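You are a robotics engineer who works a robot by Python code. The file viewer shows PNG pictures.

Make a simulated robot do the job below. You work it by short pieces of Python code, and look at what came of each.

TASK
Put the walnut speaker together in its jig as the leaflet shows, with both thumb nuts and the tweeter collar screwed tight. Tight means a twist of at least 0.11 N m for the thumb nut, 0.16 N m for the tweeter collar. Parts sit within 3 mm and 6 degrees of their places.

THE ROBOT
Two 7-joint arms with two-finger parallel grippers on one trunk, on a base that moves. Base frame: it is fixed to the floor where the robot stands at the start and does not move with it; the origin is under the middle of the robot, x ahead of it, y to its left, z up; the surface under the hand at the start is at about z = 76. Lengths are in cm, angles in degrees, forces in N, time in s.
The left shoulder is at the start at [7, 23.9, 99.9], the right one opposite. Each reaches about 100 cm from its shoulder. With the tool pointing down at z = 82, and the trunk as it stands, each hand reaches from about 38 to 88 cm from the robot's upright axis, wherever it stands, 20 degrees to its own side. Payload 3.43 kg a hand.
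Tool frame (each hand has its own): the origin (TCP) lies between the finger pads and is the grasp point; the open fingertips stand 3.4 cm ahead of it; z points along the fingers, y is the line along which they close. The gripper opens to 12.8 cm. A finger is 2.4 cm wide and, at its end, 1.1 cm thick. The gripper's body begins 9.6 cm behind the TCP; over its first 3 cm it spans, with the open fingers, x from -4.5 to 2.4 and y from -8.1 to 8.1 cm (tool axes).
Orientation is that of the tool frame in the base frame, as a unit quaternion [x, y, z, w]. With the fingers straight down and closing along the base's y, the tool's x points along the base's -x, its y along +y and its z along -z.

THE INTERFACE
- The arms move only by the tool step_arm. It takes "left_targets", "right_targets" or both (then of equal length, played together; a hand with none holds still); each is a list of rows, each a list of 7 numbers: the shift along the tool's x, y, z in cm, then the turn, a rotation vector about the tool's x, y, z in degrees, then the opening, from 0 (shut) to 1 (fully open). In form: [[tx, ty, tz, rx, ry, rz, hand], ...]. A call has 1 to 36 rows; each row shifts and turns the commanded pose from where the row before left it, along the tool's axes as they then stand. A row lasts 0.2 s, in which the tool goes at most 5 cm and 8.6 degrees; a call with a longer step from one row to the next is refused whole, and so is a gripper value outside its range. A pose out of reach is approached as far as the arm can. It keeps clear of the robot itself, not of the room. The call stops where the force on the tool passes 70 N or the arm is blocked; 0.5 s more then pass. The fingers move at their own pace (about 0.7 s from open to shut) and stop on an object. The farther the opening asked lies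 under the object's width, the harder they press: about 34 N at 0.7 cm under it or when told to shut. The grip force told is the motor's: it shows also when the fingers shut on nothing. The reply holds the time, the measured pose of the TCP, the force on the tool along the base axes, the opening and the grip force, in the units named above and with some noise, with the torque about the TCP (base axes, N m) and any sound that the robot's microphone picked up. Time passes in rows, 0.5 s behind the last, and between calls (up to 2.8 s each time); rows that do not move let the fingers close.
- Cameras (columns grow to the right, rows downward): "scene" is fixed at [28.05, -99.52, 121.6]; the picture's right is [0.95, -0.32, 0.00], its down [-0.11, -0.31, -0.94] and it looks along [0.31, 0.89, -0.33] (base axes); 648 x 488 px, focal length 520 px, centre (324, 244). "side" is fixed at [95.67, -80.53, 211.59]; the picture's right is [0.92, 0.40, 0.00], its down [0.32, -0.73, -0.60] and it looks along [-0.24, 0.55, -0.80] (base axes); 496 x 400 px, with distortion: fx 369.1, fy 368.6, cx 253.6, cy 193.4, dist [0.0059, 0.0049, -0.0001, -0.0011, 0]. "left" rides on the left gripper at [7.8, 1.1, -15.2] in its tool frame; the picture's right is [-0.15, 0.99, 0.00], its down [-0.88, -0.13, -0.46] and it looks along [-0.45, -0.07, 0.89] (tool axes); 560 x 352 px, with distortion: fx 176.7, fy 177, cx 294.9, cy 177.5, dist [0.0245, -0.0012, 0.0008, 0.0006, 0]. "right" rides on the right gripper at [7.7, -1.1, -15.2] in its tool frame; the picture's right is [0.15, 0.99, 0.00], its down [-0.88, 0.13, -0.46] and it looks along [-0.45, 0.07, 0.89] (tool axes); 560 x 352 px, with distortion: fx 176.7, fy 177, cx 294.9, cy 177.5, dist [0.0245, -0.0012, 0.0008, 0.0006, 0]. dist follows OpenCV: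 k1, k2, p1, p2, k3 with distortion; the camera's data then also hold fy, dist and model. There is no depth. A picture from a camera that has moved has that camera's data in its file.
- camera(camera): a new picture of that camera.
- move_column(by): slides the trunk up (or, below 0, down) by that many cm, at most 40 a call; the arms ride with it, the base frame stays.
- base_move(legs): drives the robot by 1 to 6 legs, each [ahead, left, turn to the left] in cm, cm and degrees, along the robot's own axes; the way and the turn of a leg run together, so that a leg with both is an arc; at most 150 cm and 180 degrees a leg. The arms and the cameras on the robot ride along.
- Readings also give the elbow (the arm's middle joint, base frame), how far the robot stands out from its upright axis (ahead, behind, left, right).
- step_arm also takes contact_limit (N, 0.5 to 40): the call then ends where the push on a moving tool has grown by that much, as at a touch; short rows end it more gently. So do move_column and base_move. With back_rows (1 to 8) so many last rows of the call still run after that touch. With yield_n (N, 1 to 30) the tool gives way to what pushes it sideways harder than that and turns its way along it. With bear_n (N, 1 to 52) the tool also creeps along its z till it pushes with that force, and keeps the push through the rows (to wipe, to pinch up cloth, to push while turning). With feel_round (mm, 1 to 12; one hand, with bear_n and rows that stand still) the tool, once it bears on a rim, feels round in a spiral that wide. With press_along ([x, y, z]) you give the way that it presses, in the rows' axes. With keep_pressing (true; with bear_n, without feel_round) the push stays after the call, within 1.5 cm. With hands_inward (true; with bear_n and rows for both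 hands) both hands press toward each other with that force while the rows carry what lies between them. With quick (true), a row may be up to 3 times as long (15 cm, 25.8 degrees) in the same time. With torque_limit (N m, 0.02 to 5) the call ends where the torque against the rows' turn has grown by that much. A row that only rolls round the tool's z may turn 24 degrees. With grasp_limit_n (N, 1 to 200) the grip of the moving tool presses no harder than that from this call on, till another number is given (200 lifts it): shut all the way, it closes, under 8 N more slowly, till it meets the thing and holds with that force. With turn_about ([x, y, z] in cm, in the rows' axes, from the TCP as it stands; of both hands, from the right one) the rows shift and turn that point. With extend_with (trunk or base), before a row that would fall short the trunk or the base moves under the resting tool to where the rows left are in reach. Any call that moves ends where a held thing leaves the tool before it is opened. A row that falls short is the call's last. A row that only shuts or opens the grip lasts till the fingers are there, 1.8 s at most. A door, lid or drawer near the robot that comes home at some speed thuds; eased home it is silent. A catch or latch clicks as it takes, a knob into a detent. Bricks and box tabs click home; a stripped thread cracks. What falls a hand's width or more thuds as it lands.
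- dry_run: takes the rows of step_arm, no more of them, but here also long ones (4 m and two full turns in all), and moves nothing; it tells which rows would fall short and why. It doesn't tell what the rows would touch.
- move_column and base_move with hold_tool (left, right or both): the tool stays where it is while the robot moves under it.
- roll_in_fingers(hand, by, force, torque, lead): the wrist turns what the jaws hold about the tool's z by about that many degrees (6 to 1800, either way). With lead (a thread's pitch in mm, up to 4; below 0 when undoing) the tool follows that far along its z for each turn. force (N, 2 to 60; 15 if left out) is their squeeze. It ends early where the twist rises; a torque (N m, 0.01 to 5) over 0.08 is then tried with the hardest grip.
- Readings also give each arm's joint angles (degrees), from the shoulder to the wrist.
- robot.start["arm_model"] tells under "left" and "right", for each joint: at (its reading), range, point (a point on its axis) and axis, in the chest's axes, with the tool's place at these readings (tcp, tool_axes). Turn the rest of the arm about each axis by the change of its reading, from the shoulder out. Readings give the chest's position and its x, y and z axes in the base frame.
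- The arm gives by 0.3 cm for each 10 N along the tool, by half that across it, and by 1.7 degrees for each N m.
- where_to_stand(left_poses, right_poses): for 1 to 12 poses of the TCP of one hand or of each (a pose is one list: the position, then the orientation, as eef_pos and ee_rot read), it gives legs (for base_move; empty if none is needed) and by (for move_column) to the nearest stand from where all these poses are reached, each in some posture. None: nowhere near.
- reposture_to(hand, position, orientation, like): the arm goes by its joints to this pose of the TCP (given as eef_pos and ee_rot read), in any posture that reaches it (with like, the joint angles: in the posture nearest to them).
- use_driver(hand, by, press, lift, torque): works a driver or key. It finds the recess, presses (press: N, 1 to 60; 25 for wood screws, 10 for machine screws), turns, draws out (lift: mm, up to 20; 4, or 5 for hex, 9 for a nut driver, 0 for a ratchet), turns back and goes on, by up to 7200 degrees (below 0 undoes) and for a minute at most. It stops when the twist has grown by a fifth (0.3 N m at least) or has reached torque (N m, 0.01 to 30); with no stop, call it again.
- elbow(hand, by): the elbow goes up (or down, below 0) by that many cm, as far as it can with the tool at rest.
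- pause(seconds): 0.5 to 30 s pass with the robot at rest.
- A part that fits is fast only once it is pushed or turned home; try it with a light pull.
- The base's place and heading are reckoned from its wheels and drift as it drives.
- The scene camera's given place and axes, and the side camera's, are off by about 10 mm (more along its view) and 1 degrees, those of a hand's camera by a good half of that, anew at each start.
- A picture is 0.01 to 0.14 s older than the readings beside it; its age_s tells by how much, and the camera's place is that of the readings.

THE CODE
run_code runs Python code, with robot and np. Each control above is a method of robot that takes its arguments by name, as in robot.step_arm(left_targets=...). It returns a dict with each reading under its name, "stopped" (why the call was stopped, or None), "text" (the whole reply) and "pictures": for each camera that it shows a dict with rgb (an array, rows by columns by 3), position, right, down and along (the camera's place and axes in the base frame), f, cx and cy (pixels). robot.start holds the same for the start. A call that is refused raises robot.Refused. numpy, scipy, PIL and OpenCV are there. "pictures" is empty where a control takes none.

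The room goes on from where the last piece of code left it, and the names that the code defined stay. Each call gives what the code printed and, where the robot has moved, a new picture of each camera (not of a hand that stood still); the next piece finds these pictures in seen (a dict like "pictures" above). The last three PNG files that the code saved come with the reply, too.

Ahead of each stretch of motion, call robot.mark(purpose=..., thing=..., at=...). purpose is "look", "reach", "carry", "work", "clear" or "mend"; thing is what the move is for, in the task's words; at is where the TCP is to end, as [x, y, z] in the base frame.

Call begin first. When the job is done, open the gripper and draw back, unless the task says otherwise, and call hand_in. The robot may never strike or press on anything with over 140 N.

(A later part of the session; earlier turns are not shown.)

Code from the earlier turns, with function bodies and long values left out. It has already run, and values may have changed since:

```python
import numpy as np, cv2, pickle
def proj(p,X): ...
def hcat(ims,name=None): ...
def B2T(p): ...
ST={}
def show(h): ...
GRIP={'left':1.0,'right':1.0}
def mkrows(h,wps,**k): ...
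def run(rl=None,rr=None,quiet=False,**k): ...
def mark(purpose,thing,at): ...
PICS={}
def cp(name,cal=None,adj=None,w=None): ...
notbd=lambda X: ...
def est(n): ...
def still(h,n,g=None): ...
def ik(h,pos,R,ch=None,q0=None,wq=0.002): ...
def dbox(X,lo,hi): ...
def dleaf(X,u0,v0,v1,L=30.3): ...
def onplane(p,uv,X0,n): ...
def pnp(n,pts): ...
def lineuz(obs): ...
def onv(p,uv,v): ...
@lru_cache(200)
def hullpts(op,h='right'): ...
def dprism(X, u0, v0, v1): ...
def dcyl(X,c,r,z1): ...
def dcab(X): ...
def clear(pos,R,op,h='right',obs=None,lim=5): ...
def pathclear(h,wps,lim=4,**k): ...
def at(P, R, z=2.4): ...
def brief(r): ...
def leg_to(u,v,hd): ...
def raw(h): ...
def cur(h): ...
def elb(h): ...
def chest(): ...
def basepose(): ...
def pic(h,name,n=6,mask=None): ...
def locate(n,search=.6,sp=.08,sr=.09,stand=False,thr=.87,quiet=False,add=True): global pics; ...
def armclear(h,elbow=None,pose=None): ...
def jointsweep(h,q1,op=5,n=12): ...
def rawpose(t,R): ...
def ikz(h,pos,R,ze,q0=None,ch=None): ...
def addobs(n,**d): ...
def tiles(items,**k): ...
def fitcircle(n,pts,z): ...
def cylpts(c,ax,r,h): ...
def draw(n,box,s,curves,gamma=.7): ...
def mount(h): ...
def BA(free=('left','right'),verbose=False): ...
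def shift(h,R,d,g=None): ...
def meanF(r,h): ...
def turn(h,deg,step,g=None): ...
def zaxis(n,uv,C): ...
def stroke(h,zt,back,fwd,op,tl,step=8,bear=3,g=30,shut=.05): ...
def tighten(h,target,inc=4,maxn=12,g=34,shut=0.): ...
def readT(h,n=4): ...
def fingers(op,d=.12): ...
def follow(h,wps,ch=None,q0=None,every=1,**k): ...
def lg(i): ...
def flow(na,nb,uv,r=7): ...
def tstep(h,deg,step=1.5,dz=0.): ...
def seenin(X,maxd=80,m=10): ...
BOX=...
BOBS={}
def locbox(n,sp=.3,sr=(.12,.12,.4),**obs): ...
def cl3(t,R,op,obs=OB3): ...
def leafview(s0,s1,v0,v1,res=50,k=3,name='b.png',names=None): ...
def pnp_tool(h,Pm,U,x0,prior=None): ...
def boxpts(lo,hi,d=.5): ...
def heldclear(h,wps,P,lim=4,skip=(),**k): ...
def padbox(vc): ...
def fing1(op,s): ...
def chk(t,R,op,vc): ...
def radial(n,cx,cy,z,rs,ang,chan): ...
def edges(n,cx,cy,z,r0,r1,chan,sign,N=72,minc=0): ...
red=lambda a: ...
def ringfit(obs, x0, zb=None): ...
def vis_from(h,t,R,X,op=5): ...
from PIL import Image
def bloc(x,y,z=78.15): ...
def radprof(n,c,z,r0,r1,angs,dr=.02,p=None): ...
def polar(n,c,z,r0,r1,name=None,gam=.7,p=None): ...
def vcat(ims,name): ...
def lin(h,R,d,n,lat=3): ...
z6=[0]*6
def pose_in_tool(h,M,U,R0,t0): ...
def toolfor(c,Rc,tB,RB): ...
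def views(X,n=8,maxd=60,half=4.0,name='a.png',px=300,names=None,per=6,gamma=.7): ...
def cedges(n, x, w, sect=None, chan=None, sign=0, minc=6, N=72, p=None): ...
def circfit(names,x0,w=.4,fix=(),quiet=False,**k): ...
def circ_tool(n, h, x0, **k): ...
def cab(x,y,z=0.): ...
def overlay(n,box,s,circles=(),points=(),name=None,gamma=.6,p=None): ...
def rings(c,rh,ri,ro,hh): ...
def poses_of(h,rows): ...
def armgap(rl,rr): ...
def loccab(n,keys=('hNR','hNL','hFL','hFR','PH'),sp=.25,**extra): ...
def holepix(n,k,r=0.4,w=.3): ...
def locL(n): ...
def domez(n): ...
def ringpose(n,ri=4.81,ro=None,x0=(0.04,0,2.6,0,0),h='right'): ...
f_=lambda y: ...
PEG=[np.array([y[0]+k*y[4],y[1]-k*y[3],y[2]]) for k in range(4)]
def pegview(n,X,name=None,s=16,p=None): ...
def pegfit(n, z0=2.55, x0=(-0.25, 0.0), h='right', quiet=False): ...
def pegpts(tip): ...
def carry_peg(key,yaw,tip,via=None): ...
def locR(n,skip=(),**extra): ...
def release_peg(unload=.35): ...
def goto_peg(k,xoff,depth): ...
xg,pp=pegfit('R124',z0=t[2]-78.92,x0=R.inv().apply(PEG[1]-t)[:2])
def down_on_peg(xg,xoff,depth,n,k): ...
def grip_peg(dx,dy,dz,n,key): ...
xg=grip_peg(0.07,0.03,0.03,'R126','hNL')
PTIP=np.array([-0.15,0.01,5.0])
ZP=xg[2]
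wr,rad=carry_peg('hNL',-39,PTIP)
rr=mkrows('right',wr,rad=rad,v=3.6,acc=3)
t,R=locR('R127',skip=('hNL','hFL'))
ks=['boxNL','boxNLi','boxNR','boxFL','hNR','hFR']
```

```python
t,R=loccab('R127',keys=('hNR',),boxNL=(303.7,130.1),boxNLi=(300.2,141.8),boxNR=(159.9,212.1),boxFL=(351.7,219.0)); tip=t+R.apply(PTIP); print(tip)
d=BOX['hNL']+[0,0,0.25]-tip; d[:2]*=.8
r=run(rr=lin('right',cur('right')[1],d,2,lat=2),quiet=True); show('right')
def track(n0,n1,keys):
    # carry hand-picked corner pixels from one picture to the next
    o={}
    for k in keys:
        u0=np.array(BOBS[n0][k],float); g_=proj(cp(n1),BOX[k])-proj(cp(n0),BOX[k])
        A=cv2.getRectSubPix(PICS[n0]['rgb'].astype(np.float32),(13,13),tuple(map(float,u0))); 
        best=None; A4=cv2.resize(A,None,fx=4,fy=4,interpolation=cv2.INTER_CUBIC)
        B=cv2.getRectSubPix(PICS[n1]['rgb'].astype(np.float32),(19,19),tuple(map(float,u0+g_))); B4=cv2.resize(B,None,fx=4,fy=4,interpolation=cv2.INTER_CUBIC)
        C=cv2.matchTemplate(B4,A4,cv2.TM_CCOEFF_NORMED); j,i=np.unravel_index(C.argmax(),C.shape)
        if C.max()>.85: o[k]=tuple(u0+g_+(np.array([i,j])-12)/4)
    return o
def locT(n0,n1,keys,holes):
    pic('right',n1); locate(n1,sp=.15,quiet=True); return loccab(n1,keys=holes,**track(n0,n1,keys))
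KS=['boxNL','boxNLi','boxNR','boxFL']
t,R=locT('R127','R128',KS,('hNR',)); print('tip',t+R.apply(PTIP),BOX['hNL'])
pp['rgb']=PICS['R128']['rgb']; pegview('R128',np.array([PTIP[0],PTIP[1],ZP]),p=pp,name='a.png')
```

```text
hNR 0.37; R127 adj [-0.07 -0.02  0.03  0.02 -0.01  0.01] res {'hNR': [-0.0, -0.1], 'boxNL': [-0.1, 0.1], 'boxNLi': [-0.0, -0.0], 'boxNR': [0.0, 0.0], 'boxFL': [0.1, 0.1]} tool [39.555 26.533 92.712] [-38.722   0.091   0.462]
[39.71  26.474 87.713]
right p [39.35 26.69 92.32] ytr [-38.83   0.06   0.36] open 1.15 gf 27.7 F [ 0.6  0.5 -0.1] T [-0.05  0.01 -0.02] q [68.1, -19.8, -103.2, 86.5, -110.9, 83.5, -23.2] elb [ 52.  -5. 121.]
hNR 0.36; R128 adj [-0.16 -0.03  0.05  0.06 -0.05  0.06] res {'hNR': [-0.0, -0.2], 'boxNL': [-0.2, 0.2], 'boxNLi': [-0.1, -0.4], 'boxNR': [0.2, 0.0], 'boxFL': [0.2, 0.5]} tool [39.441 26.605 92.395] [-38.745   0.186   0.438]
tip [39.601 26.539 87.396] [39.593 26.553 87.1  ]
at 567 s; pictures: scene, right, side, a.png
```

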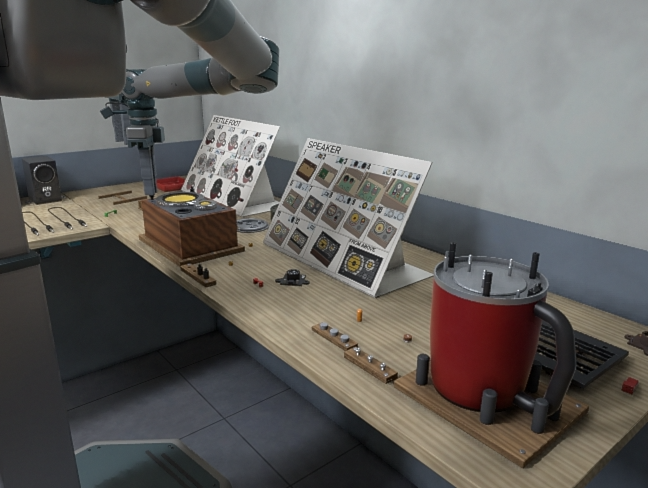

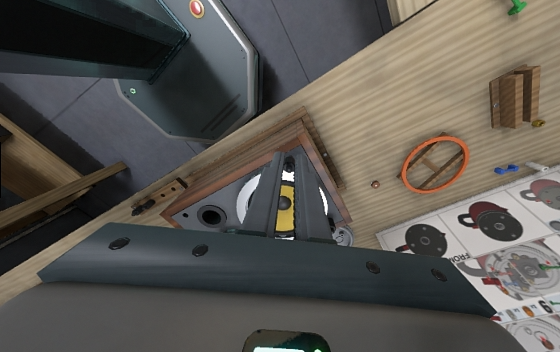

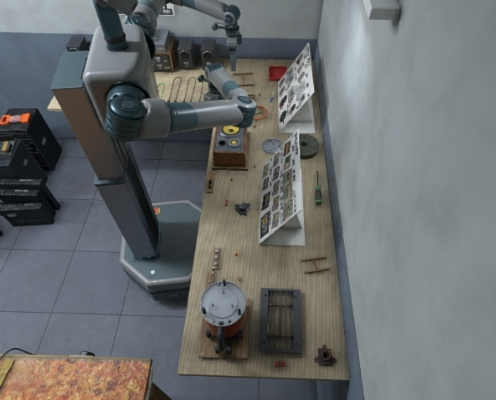

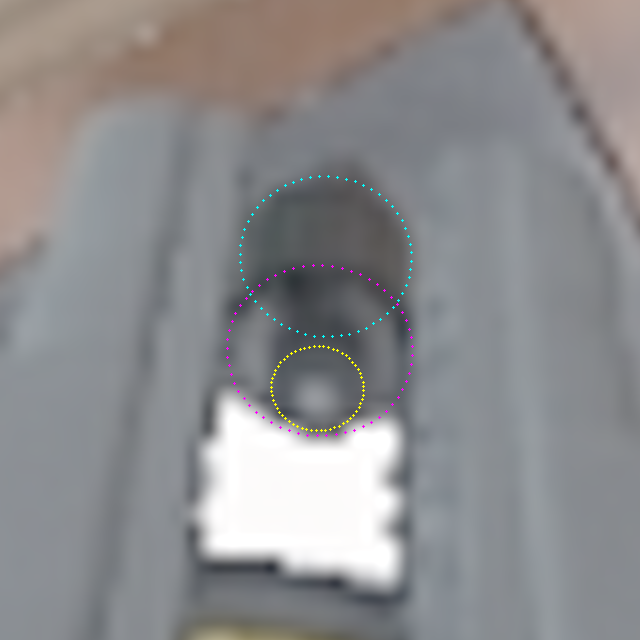

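```python
def heard(r): return [l for l in r['text'].split('\n') if 'heard' in l]
def push_peg(key,trim=(0,0,0),zin=91.95):
    mark('work','grille peg',BOX[key]+[0,0,4.1]); R=cur('right')[1]
    r=run(rr=[shift('right',R,np.array(trim,float))]+still('right',5),bear_n=7); h1=heard(r)
    if cur('right')[0][2]<zin and not h1:
        Fb=B2T(ST['right_force']); tr=np.clip(np.array([Fb[0],Fb[1],0])*.012,-.05,.05)
        r=run(rr=[shift('right',R,tr)]+still('right',6),bear_n=17); h1=heard(r)
    print('heard',h1); return h1
push_peg('hNL')
t,R=locT('R128','R129',KS,('hNR',)); print('tip',t+R.apply(PTIP),BOX['hNL'])
pp['rgb']=PICS['R129']['rgb']; pegview('R129',np.array([PTIP[0],PTIP[1],ZP]),p=pp,name='a.png')
```

```text
>> None ["right joints allow a turn about the tool's z of: [140.0, -150.0]"]
right p [39.47 26.63 91.87] ytr [-38.83   0.01   0.7 ] open 1.15 gf 28.0 F [ 1.5 -1.1  5.9] T [-0.   -0.06 -0.01] q [67.7, -19.9, -103.7, 86.0, -111.4, 83.0, -23.3] elb [ 52.  -5. 121.]
>> None ["right joints allow a turn about the tool's z of: [130.0, -150.0]", 'heard: snap']
right p [39.48 26.77 91.21] ytr [-38.83   0.14   0.6 ] open 1.15 gf 27.8 F [ 0.8 -1.6 15.1] T [-0.13 -0.08 -0.01] q [67.2, -20.0, -104.2, 85.2, -111.7, 82.5, -23.7] elb [ 52.  -5. 120.]
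heard ['heard: snap']
hNR 0.37; R129 adj [-0.2  -0.1  -0.03  0.04 -0.03  0.04] res {'hNR': [0.2, -0.7], 'boxNL': [-0.0, 0.6], 'boxNLi': [-0.2, -1.0], 'boxNR': [-0.1, 0.4], 'boxFL': [0.2, 0.3]} tool [39.459 26.588 91.307] [-38.627   0.307   0.787]
tip [39.646 26.539 86.308] [39.593 26.553 87.1  ]
at 570 s; pictures: scene, right, side, a.png
```

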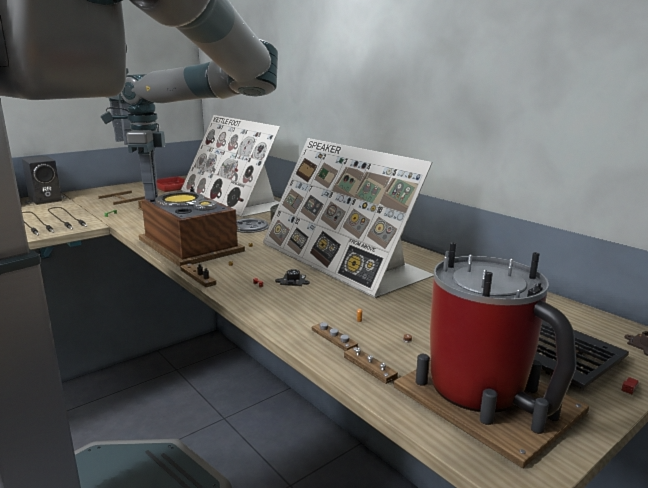

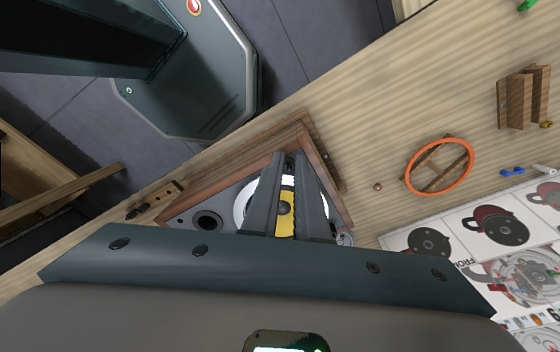

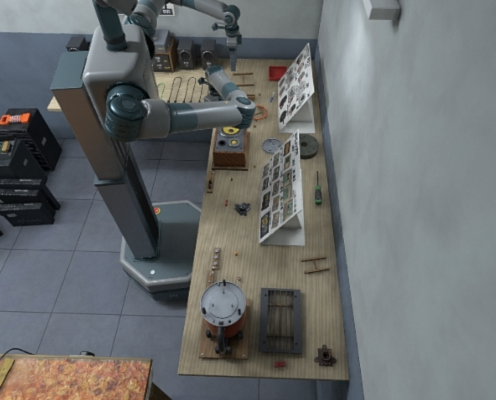

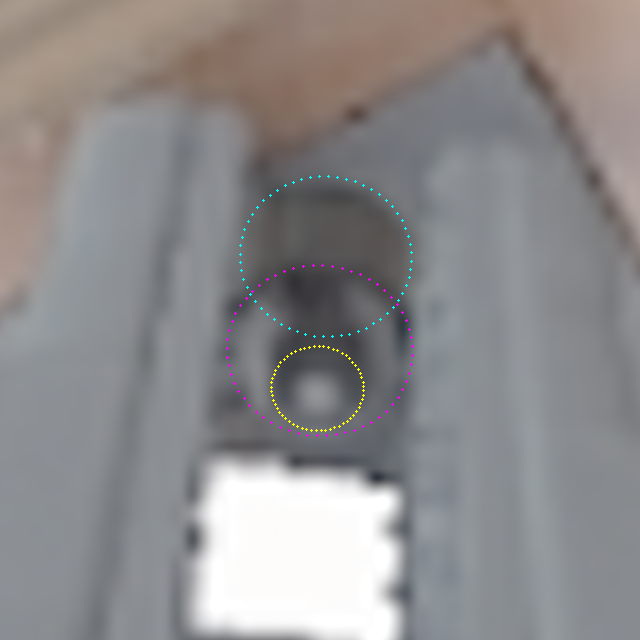

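```python
release_peg()
t,R=locR('R130',skip=('hFL','hNL','hFR')); i1=pegview('R130',BOX['hNL']+[0,0,1.55])
P1=goto_peg(2,0.0,0.85)
pic('right','R131'); locate('R131',sp=.15); t,R=est('R131')
xg,pp=pegfit('R131',z0=t[2]-78.92,x0=R.inv().apply(PEG[2]-t)[:2]); print('peg at',t+R.apply(xg[:3]),PEG[2])
hcat([i1,pegview('R131',xg[:3],p=pp)],'a.png')
```

```text
>> None ["right joints allow a turn about the tool's z of: [140.0, -150.0]"]
right p [39.47 26.58 93.38] ytr [-38.83   0.11   0.02] open 2.29 gf 0.0 F [ 0.  -0.2 -0.1] T [ 0.   -0.02 -0.03] q [69.1, -19.9, -102.5, 86.9, -109.7, 84.2, -23.0] elb [ 52.  -5. 122.]
[]
hNR 0.36; R130 adj [-0.08 -0.04  0.01 -0.    0.01 -0.09] res {'hNR': [-0.0, -0.0]} tool [39.536 26.522 93.295] [-38.841   0.218   0.024]
{'cab': (3.3, 'finger', [39.0, 26.0, 94.0])}
>> None ["right joints allow a turn about the tool's z of: [180.0, -240.0]"]
right p [36.85 -3.88 83.67] ytr [-90.04  -0.16   0.03] open 2.29 gf 0.1 F [ 0.3  0.1 -0.5] T [ 0.01 -0.01  0.  ] q [54.6, 18.9, -110.9, 126.5, -136.2, 87.0, 33.4] elb [ 53. -34. 111.]
R131 13 pts, med px 0.71 adj [ 0.114 -0.018 -0.045  0.013  0.001 -0.004] tool [36.965 -3.965 83.666] [-89.991  -0.213  -0.011] 
R131 peg in tool [ 0.047 -0.03   4.746  0.629] 26 0.019
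peg at [36.934 -3.9   78.92 ] [36.839 -3.891 78.931]
at 575 s; pictures: scene, right, side, a.png
```

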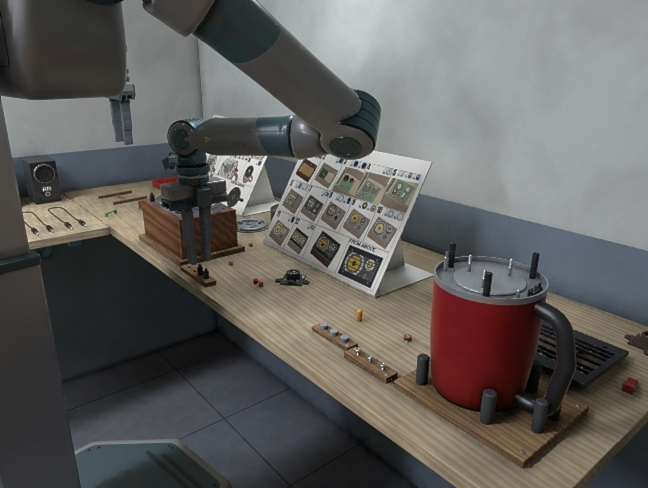

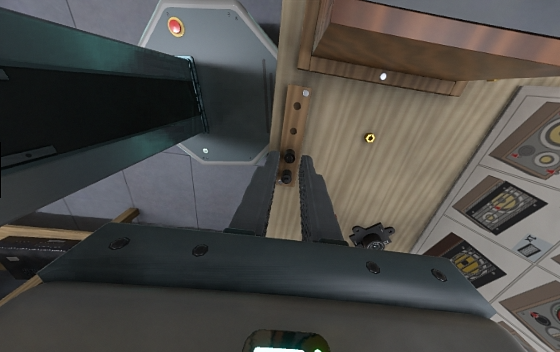

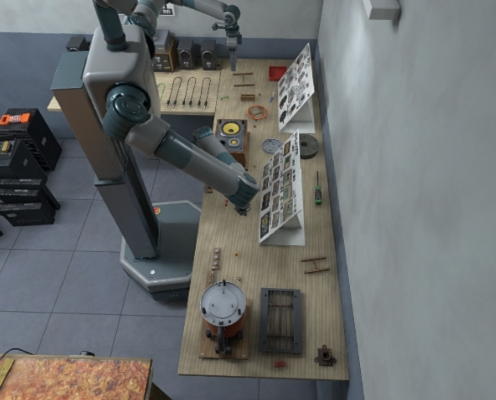

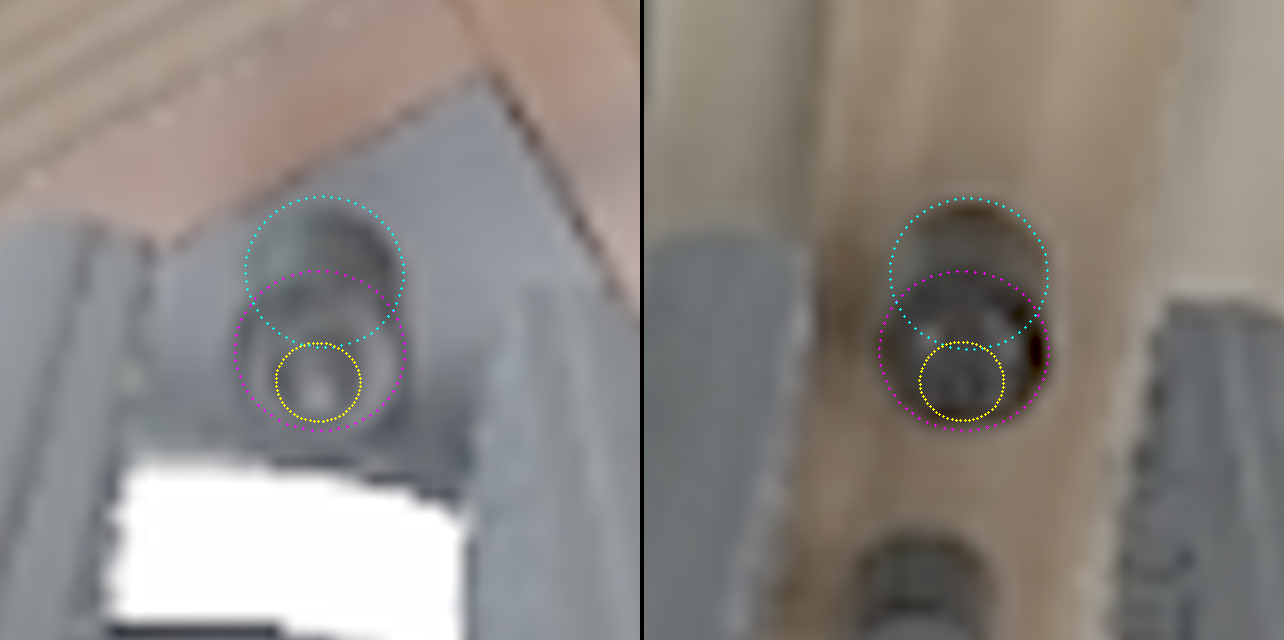

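```python
xg=down_on_peg(xg,0.0,0.85,'R132',2)
if abs(xg[1]-0.02)<.15 and abs(xg[0])<.25:
    xg=grip_peg(0.0,float((xg[1]-0.02)*.7),float(np.clip(xg[2]-2.55,-.1,.1)),'R133','hFR')
```

```text
right p [36.76 -3.7  81.42] ytr [-90.04  -0.32   0.06] open 2.29 gf 0.1 F [ 0.1 -0.6 -0.3] T [ 0.    0.03 -0.04] q [53.1, 19.0, -111.8, 123.6, -138.1, 84.8, 32.0] elb [ 52. -34. 111.]
R132 11 pts, med px 1.26 adj [ 0.111 -0.032 -0.066  0.069  0.007 -0.052] tool [37.051 -3.938 81.527] [-89.937  -0.261  -0.068] 
R132 peg in tool [-0.008 -0.043  2.607  0.626] 26 0.005
right p [36.74 -3.74 81.32] ytr [-90.04  -0.19  -0.13] open 1.15 gf 27.7 F [ 0.8  0.9 -0.5] T [-0.01 -0.04  0.01] q [53.0, 18.8, -111.9, 123.4, -138.1, 84.9, 32.0] elb [ 52. -34. 111.]
R133 11 pts, med px 1.30 adj [ 0.072 -0.058 -0.086  0.072  0.015 -0.062] tool [36.975 -3.924 81.339] [-89.999  -0.11   -0.015] 
R133 peg in tool [-0.03   0.014  2.419  0.607] 26 0.019
>> None ["right joints allow a turn about the tool's z of: [180.0, -240.0]"]
right p [36.66 -3.86 84.1 ] ytr [-90.04  -0.09  -0.06] open 1.15 gf 27.9 F [ 0.7 -0.2 -1.2] T [0.02 0.01 0.01] q [54.6, 18.9, -110.3, 126.9, -135.8, 87.6, 33.4] elb [ 53. -34. 111.]
R133b peg in tool [0.022 0.006 2.419 0.608] 26 0.035
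at 579 s; pictures: scene, right, side, a.png
```

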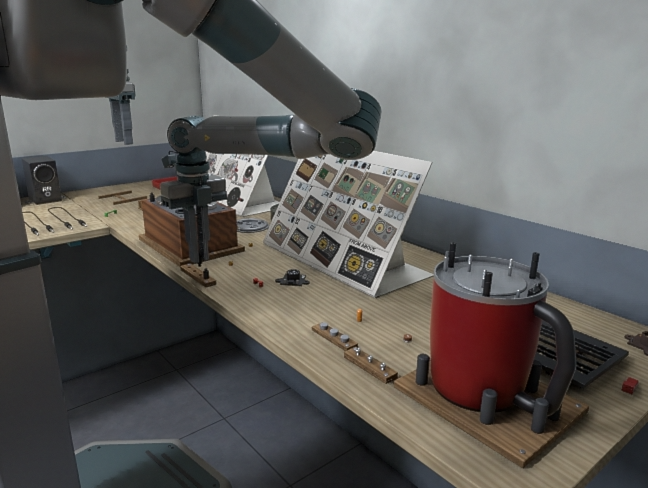

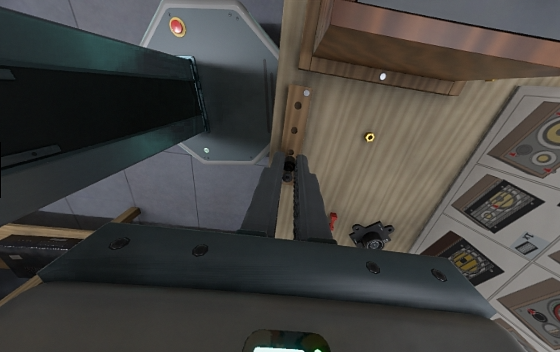

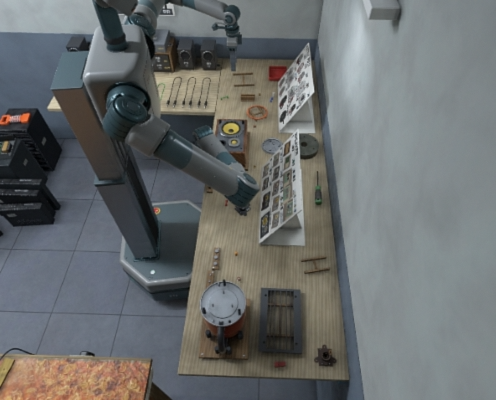

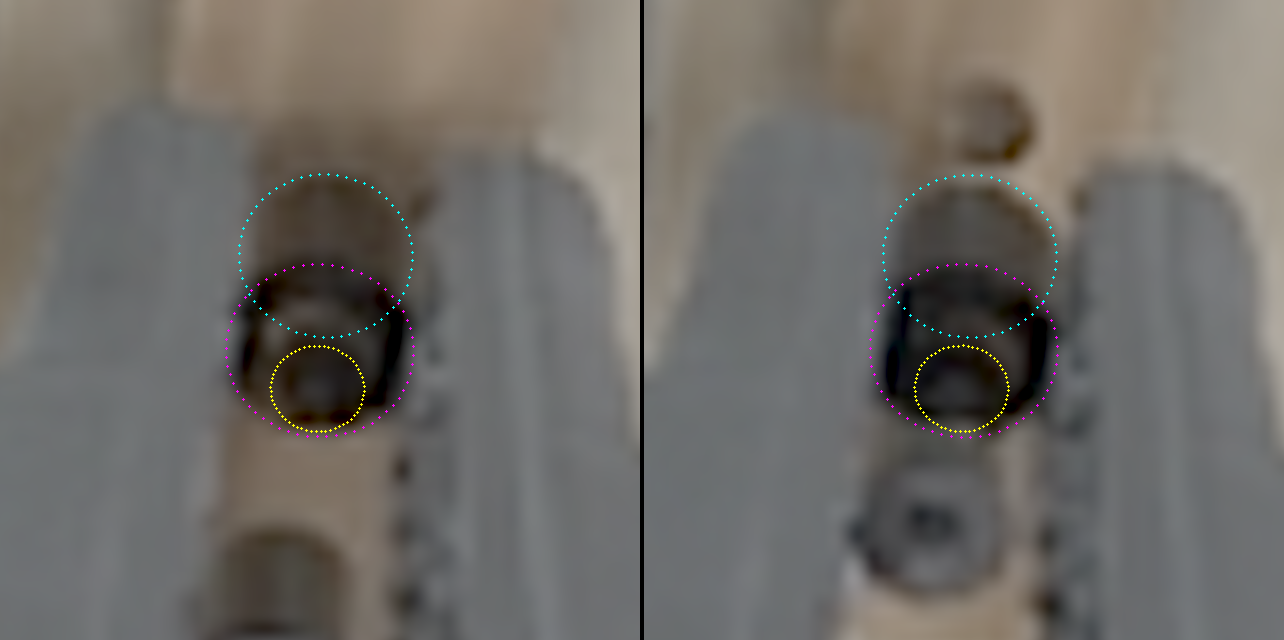

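```python
PTIP=np.array([-0.015,0.01,4.85]); ZP=xg[2]
wr,rad=carry_peg('hFR',-41,PTIP); rr=mkrows('right',wr,rad=rad,v=3.6,acc=3); follow('right',wr,rad=rad,every=5)
r=run(rr=rr)
xp=None
t,R=locR('R134',skip=('hNL','hFL','hFR')); print('tip',t+R.apply(PTIP),BOX['hFR'])
ks=['boxFR','boxFRi','boxNR','boxNRi','boxFL','hNR']
tiles([('R134',proj(cp('R134'),BOX[k])) for k in ks],s=16,r=7,per=7,name='b.png')
pp['rgb']=PICS['R134']['rgb']; pegview('R134',np.array([PTIP[0],PTIP[1],ZP]),p=pp,name='a.png')
```

```text
{'cab': (2.0, 'finger', [51.0, 10.0, 92.0])} {'table': (3.9, [37.0, -4.0, 85.0]), 'cab': (0.9, [51.0, 10.0, 92.0])}
0 [37. -4. 85.] [  56.   19. -109.  128. -134.   89.   34.] e0.0 [ 54. -33. 112.] {}
5 [42.  1. 95.] [  68.   13. -101.  128. -117.   91.   17.] e0.0 [ 58. -28. 120.] {}
10 [51. 10. 94.] [  73.    6. -102.  105. -110.   82.  -28.] e0.0 [ 59. -23. 123.] {}
11 [51. 10. 92.] [  72.    6. -103.  104. -111.   81.  -29.] e0.0 [ 59. -23. 123.] {}
>> None ["right joints allow a turn about the tool's z of: [220.0, -150.0]"]
right p [50.63  9.72 92.38] ytr [-40.92  -0.13   0.09] open 1.15 gf 27.9 F [1.  0.1 0.2] T [-0.    0.04  0.01] q [72.9, 5.8, -103.5, 104.9, -111.0, 80.1, -28.0] elb [ 59. -23. 123.]
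hNR 0.39; R134 adj [-0.06  0.1  -0.01  0.01  0.   -0.03] res {'hNR': [0.0, -0.0]} tool [50.569  9.639 92.503] [-40.91   -0.034   0.147]
tip [50.593  9.648 87.653] [50.657  9.517 87.1  ]
at 582 s; pictures: scene, right, side, b.png, a.png
```

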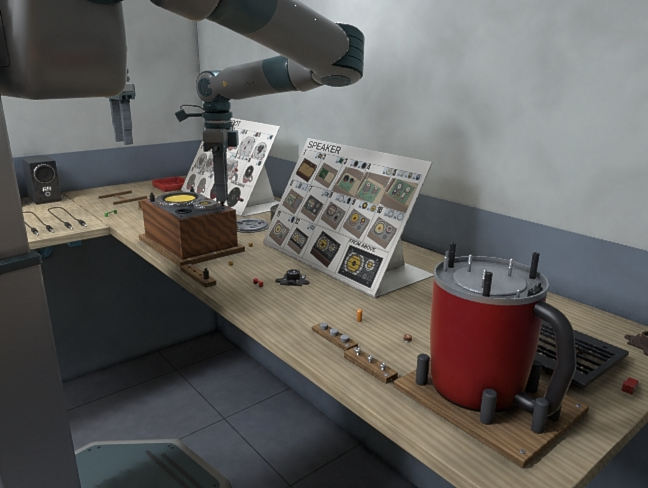

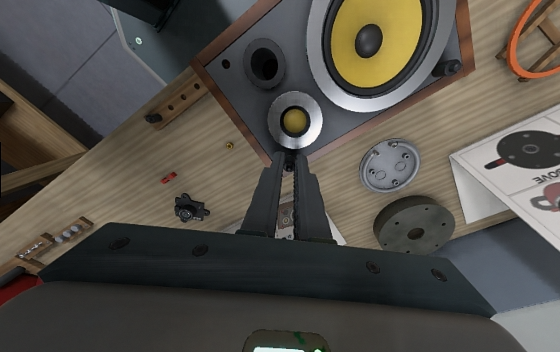

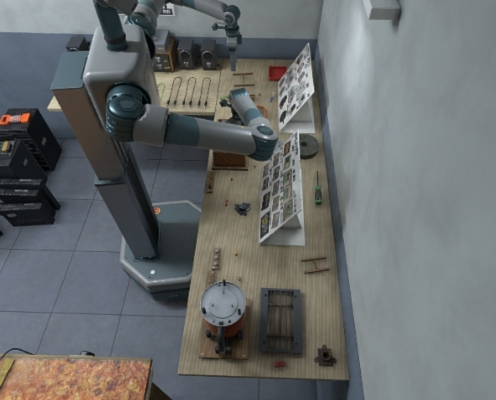

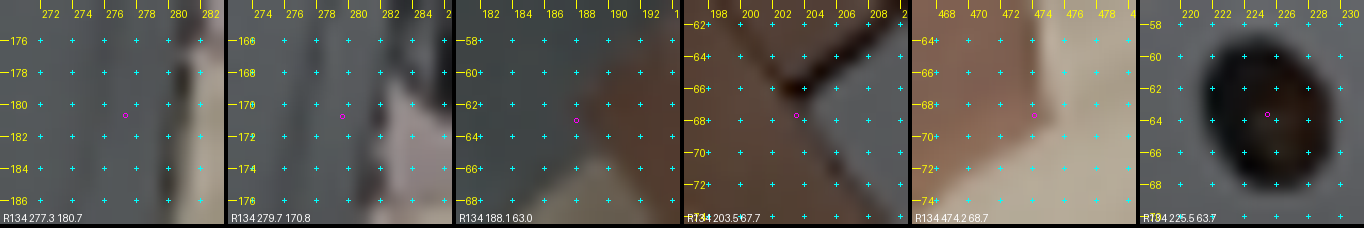

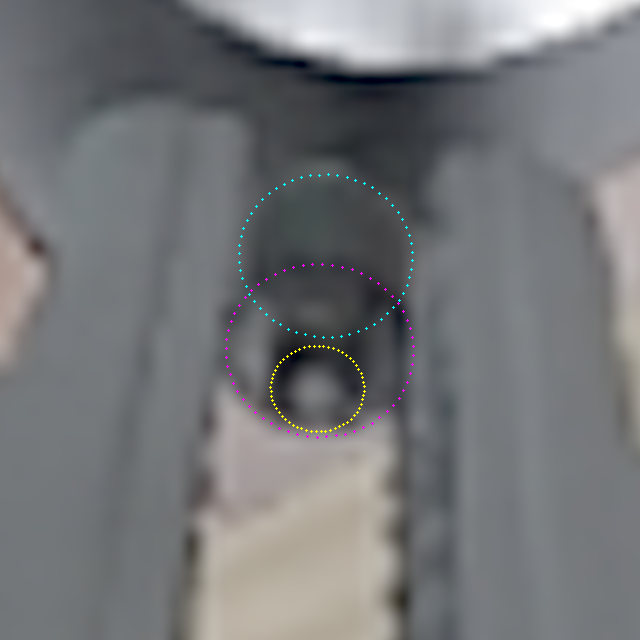

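```python
import inspect
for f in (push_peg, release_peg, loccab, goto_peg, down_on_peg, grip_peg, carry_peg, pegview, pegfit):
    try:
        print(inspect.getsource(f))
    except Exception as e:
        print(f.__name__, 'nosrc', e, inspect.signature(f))
show()
print(cur('right'))
print(PTIP)
```

```text
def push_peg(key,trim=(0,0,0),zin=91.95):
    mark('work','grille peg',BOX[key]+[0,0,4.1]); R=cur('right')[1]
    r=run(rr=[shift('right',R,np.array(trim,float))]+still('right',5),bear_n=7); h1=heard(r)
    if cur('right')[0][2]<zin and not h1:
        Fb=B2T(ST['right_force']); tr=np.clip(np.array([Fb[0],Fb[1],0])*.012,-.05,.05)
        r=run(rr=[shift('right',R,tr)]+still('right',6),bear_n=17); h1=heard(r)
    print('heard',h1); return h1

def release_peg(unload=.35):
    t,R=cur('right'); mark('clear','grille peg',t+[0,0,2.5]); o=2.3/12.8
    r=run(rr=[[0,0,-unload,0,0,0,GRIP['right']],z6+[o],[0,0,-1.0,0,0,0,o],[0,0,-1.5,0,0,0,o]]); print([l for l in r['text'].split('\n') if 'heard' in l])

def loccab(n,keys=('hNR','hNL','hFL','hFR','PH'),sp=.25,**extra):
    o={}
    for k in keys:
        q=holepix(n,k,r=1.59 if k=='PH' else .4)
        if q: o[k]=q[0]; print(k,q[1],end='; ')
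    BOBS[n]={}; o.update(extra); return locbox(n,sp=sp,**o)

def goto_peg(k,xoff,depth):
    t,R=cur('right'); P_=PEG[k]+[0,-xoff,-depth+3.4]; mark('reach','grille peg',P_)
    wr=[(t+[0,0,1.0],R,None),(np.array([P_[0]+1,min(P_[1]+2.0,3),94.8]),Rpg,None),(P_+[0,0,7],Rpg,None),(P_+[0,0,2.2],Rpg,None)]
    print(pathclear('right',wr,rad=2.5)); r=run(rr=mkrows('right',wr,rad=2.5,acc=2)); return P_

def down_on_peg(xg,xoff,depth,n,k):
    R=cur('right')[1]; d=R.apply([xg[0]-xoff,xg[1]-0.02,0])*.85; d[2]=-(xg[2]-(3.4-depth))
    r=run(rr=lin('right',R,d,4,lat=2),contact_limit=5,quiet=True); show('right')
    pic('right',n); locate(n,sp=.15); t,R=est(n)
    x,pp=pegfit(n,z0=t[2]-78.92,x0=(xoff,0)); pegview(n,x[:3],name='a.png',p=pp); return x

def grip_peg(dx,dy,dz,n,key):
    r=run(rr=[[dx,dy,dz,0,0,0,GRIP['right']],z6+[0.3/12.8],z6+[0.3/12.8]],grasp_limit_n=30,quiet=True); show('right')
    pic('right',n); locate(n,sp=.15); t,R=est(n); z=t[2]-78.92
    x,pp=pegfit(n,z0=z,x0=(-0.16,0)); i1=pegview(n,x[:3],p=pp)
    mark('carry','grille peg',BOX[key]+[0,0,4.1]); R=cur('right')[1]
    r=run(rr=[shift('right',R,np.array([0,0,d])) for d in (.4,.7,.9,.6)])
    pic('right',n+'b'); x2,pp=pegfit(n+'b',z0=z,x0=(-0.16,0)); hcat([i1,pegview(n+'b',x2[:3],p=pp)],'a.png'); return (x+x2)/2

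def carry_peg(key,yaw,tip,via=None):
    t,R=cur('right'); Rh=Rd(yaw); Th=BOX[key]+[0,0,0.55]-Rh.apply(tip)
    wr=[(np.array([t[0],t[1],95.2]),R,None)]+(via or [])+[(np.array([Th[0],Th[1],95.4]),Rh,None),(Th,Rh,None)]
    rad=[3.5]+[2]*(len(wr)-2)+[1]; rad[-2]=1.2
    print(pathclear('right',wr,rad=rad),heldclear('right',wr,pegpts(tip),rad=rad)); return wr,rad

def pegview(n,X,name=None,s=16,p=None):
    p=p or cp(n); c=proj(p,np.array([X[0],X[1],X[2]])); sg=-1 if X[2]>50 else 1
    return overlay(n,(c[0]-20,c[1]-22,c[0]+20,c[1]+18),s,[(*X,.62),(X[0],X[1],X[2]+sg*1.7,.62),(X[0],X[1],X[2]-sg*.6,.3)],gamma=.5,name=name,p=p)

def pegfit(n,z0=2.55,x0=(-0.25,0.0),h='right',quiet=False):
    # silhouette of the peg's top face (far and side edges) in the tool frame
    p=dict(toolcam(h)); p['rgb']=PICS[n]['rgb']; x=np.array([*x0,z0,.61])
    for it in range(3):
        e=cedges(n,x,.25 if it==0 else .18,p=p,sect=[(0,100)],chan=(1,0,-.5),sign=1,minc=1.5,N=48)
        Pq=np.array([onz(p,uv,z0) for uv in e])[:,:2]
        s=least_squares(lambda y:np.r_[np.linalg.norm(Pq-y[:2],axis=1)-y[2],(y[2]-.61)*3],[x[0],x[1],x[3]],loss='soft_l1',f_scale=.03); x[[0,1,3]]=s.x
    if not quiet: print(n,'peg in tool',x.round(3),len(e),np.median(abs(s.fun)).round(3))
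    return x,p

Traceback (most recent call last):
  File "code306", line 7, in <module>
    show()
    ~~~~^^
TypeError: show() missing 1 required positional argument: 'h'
at 582 s; pictures: none, as the robot has not moved
```

```python
show('right'); print(cur('right')); print(PTIP)
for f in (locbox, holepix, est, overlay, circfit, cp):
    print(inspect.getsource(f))
from PIL import Image
Image.fromarray(PICS['R134']['rgb']).resize((1680,1056),Image.LANCZOS).save('a.png')
```

```text
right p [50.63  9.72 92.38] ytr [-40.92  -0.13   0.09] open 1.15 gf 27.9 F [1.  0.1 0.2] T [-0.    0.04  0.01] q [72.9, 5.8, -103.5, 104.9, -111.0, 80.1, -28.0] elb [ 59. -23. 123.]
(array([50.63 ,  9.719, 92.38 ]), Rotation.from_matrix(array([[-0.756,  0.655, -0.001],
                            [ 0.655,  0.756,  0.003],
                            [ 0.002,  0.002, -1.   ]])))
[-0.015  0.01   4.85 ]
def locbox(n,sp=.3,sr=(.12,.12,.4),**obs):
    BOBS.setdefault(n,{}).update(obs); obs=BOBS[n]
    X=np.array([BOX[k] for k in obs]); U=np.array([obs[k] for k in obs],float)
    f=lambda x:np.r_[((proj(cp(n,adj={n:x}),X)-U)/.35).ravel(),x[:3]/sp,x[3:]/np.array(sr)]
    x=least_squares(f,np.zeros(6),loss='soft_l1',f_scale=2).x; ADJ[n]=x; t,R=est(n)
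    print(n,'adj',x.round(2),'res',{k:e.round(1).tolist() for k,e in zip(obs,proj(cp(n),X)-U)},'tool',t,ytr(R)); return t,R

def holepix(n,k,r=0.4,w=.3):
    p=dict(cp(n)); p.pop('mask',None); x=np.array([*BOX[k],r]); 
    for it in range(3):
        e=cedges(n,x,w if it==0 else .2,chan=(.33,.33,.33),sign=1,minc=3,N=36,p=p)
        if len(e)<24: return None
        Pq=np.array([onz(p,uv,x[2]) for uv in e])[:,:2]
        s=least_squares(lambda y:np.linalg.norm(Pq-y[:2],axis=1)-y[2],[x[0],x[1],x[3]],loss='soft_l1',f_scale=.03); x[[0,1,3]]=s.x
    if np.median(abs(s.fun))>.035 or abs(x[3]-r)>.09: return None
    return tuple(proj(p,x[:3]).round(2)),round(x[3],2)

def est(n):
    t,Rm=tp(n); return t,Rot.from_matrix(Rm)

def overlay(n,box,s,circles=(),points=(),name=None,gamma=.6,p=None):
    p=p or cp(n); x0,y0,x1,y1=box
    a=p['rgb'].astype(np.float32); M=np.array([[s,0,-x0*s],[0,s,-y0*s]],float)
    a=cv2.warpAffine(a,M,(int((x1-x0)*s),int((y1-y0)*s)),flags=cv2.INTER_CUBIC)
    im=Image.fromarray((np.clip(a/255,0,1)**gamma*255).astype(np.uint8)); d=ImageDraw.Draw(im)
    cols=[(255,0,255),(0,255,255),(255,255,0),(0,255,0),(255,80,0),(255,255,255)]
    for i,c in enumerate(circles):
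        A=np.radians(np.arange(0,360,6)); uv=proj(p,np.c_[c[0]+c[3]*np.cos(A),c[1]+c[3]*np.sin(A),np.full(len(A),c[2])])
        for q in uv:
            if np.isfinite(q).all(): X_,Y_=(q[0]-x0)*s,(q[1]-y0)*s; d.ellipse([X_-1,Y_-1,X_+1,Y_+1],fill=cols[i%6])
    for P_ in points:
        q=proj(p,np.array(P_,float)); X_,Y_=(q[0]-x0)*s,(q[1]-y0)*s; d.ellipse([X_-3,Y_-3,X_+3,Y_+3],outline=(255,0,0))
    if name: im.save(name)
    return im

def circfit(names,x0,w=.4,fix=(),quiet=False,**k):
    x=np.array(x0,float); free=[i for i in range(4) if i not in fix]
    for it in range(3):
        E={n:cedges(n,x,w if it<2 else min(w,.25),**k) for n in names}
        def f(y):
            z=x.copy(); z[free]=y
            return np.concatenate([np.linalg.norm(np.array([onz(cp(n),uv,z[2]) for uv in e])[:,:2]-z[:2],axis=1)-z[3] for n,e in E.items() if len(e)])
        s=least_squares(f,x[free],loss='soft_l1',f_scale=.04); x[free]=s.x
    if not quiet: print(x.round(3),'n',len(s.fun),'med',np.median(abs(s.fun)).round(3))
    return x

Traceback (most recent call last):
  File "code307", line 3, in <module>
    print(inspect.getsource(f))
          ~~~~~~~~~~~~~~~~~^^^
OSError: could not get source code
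at 582 s; pictures: none, as the robot has not moved
```

```python
Image.fromarray(PICS['R134']['rgb']).resize((1680,1056),Image.LANCZOS).save('a.png')
t,R=est('R134'); tip=t+R.apply(PTIP); print(t,tip,BOX['hFR'])
c=proj(cp('R134'),BOX['hFR']); print(c)
overlay('R134',(c[0]-25,c[1]-30,c[0]+25,c[1]+15),16,[(*BOX['hFR'],.4),(*tip,.35),(tip[0],tip[1],tip[2]+.8,.62)],name='b.png',gamma=.5)
```

```text
[50.569  9.639 92.503] [50.593  9.648 87.653] [50.657  9.517 87.1  ]
[288.89  157.566]
at 582 s; pictures: a.png, b.png
```

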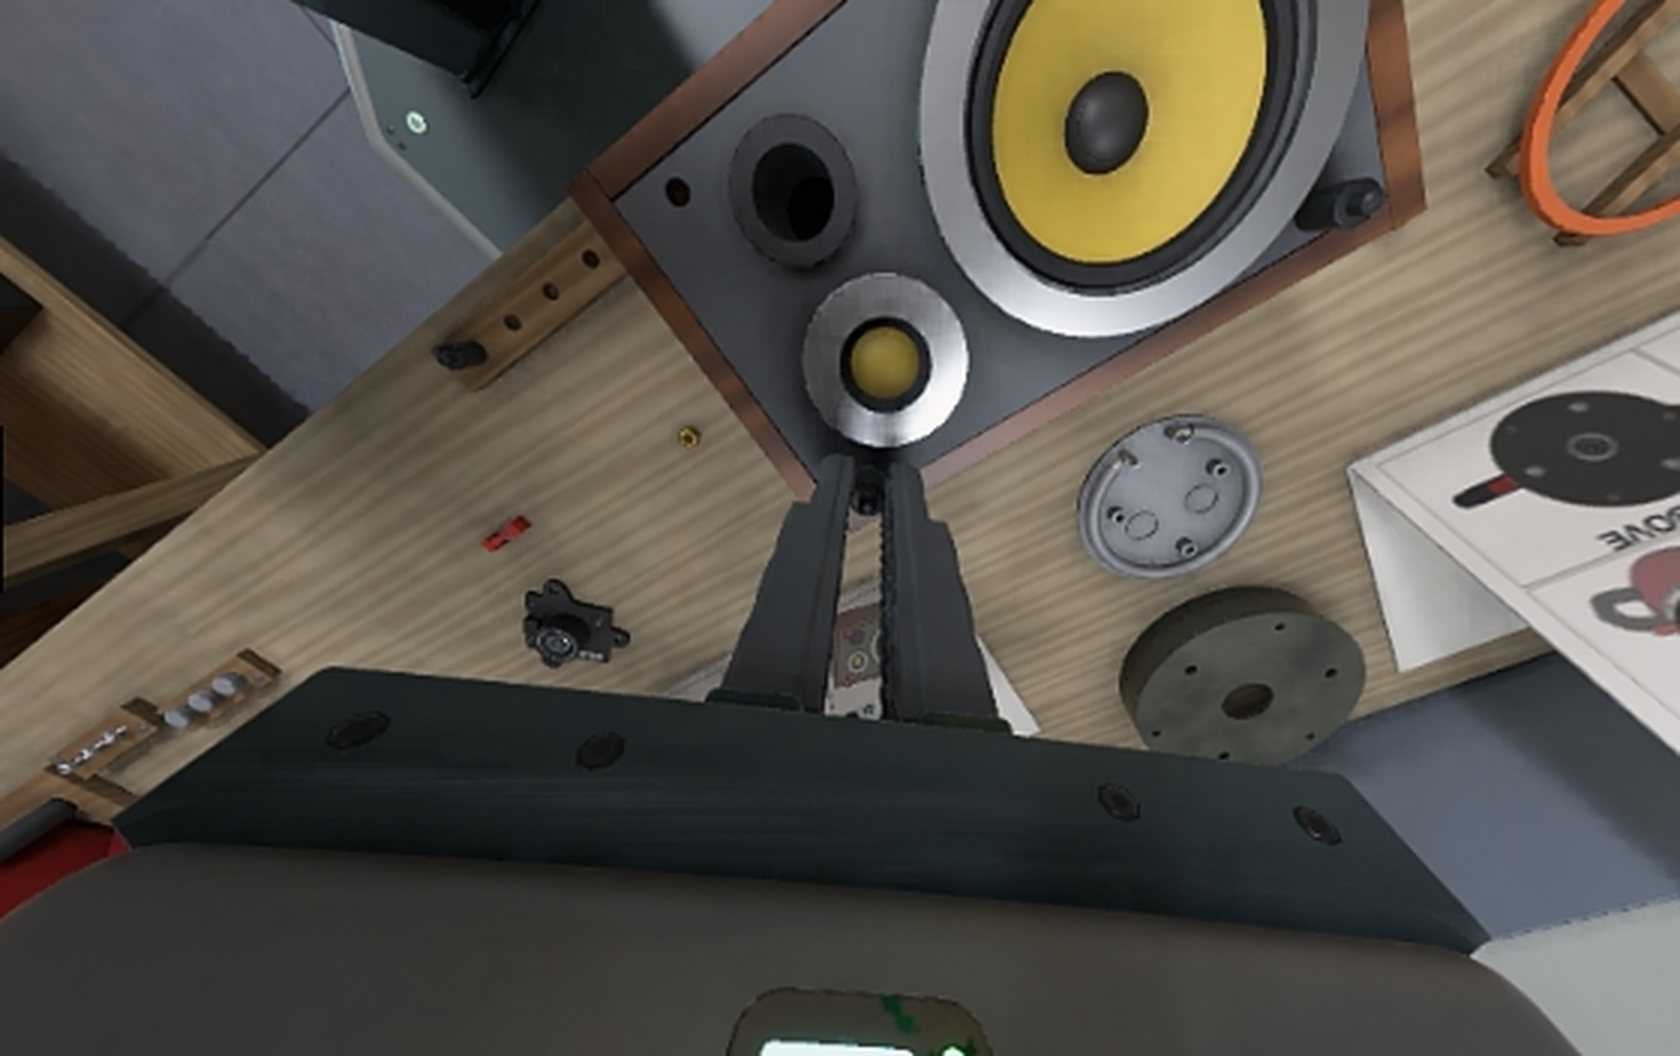

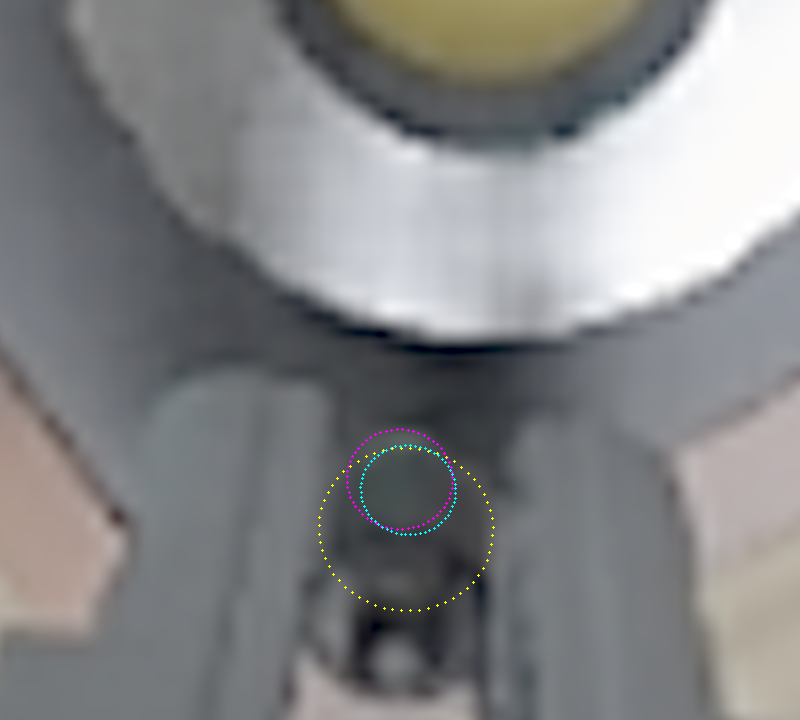

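```python
print({k:np.round(v,2).tolist() for k,v in BOX.items()})
loccab('R134',keys=('hNR',),boxFL=(475.3,69.2),boxNRi=(203.3,66.6))
t,R=est('R134'); print('tip',t+R.apply(PTIP), BOX['hFR'])
xc=circfit(['R134'],(47.28,12.44,88.4,2.85),w=.3,fix=(2,),chan=(.33,.33,.33),sign=-1)
xd=circfit(['R134'],(47.28,12.44,88.2,1.25),w=.3,fix=(2,),chan=(.5,.5,-1),sign=-1)
i1=overlay('R134',(180,20,490,185),5,[(47.28,12.44,88.4,2.85),(41.49,12.64,87.3,2.4),(45.15,22.0,87.97,6.08),(*BOX['hNR'],.4),(*BOX['hFL'],.62)],points=[BOX[k] for k in BOX if k.startswith('box')],name='a.png')
```

```text
{'SL': [46.34, 24.41, 80.44], 'SR': [46.91, 19.84, 80.42], 'pFR': [48.87, 18.24, 78.44], 'pNR': [41.34, 18.27, 78.4], 'ringB': [42.45, 24.86, 78.5], 'ringY': [42.44, 22.45, 78.58], 'boxFL': [52.66, 29.44, 87.11], 'boxFLi': [51.67, 28.45, 87.12], 'boxNL': [37.75, 29.53, 87.12], 'boxNLi': [38.72, 28.54, 87.13], 'boxFR': [52.5, 6.53, 87.12], 'boxFRi': [51.49, 7.59, 87.13], 'boxNRi': [38.61, 7.57, 87.06], 'postFR': [50.95, 8.1, 86.08], 'NL': [46.34, 24.41, 80.88], 'NR': [46.88, 19.83, 80.88], 'rNL': [39.09, 16.7, 85.82], 'rNR': [39.07, 15.19, 85.82], 'rFL': [51.22, 16.61, 85.66], 'rFR': [51.18, 15.09, 85.71], 'BT': [42.45, 24.87, 80.78], 'rhNR': [43.92, 67.38, 78.15], 'rhNL': [42.03, 84.23, 78.15], 'rhFL': [53.14, 85.48, 78.15], 'rhFR': [55.03, 68.63, 78.15], 'rcNR': [43.31, 65.39, 78.15], 'rcNL': [40.99, 86.04, 78.15], 'rcFL': [53.75, 87.47, 78.15], 'rcFR': [56.07, 66.82, 78.15], 'boxNR': [37.59, 6.63, 87.1], 'hNR': [39.48, 9.59, 87.1], 'hNL': [39.59, 26.55, 87.1], 'hFL': [50.77, 26.48, 87.1], 'hFR': [50.66, 9.52, 87.1], 'PH': [41.48, 12.66, 87.1], 'PT': [41.49, 12.64, 87.3]}
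hNR 0.39; R134 adj [-0.07  0.07 -0.1   0.    0.01  0.16] res {'hNR': [-0.0, -0.6], 'boxFL': [-0.0, 0.0], 'boxNRi': [0.0, 0.5]} tool [50.576  9.629 92.404] [-40.716  -0.032   0.141]
tip [50.6    9.637 87.554] [50.657  9.517 87.1  ]
[47.279 12.426 88.4    2.83 ] n 61 med 0.012
[47.219 12.45  88.2    1.17 ] n 72 med 0.01
at 582 s; pictures: a.png
```

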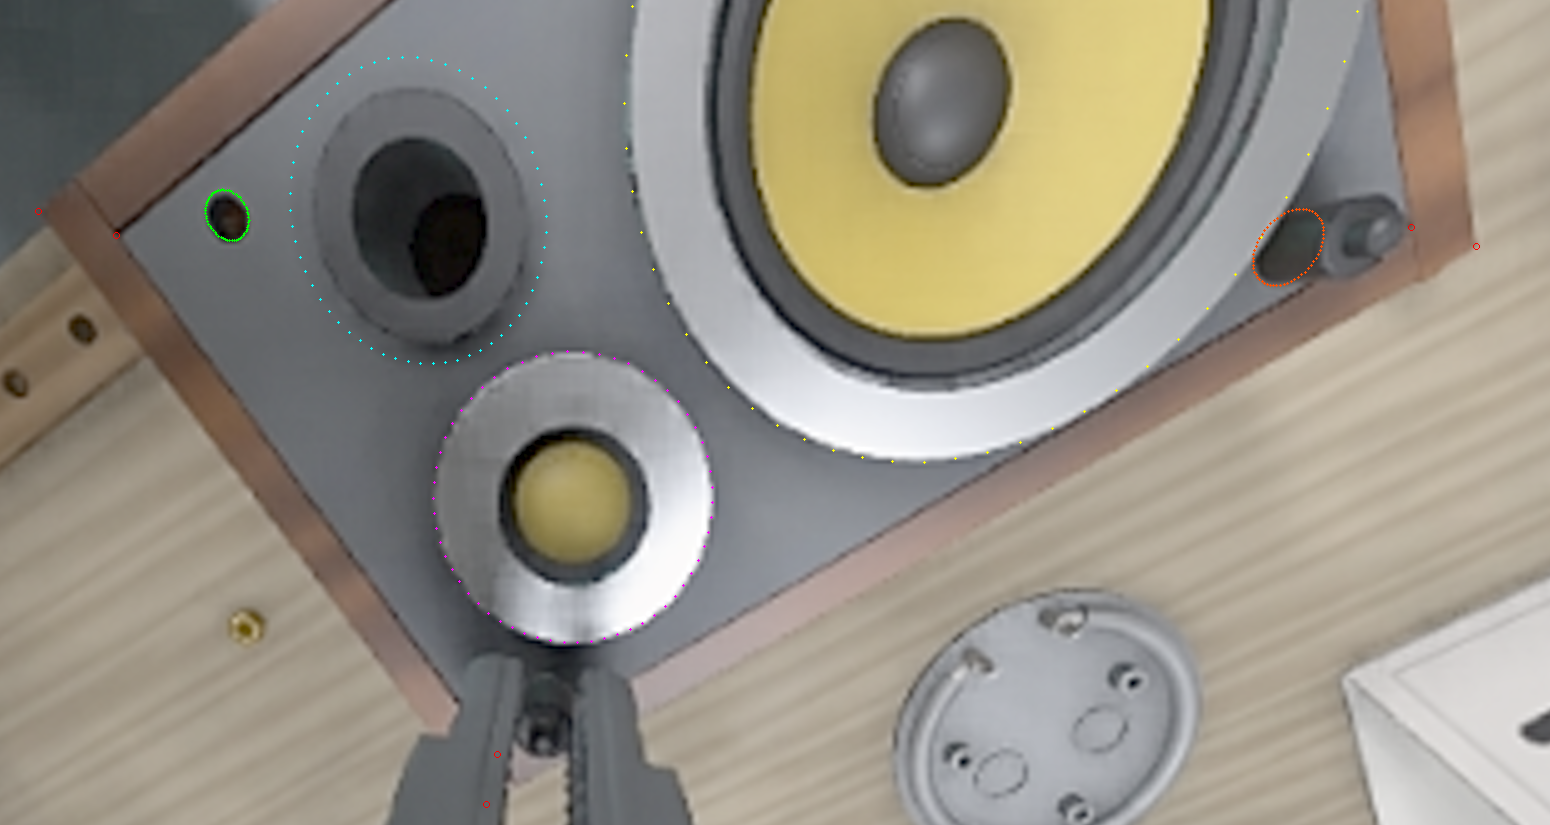

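```python
R=cur('right')[1]; mark('carry','grille peg',BOX['hFR']+[0,0,5.1])
r=run(rr=lin('right',R,np.array([0.05,-0.11,-0.2]),2,lat=2),contact_limit=4,quiet=True); show('right')
pic('right','R135'); loccab('R135',keys=('hNR',))
t,R=est('R135')
xc=circfit(['R135'],(47.28,12.44,88.4,2.85),w=.3,fix=(2,),chan=(.33,.33,.33),sign=-1)
tip=t+R.apply(PTIP); print('tip',tip,'via collar',tip[:2]-(xc[:2]-[47.28,12.43]),BOX['hFR'])
```

```text
right p [50.63  9.56 92.27] ytr [-40.92  -0.13   0.09] open 1.15 gf 27.8 F [-0.1  0.2 -0.5] T [0.01 0.02 0.  ] q [72.8, 6.0, -103.6, 104.8, -111.1, 79.9, -28.3] elb [ 60. -23. 123.]
hNR 0.38; R135 adj [-0.12  0.13  0.01  0.01  0.01 -0.05] res {'hNR': [0.0, -0.0]} tool [50.699  9.495 92.253] [-40.915  -0.037   0.16 ]
[47.286 12.426 88.4    2.83 ] n 65 med 0.01
tip [50.724  9.505 87.403] via collar [50.718  9.51 ] [50.657  9.517 87.1  ]
at 583 s; pictures: scene, side
```

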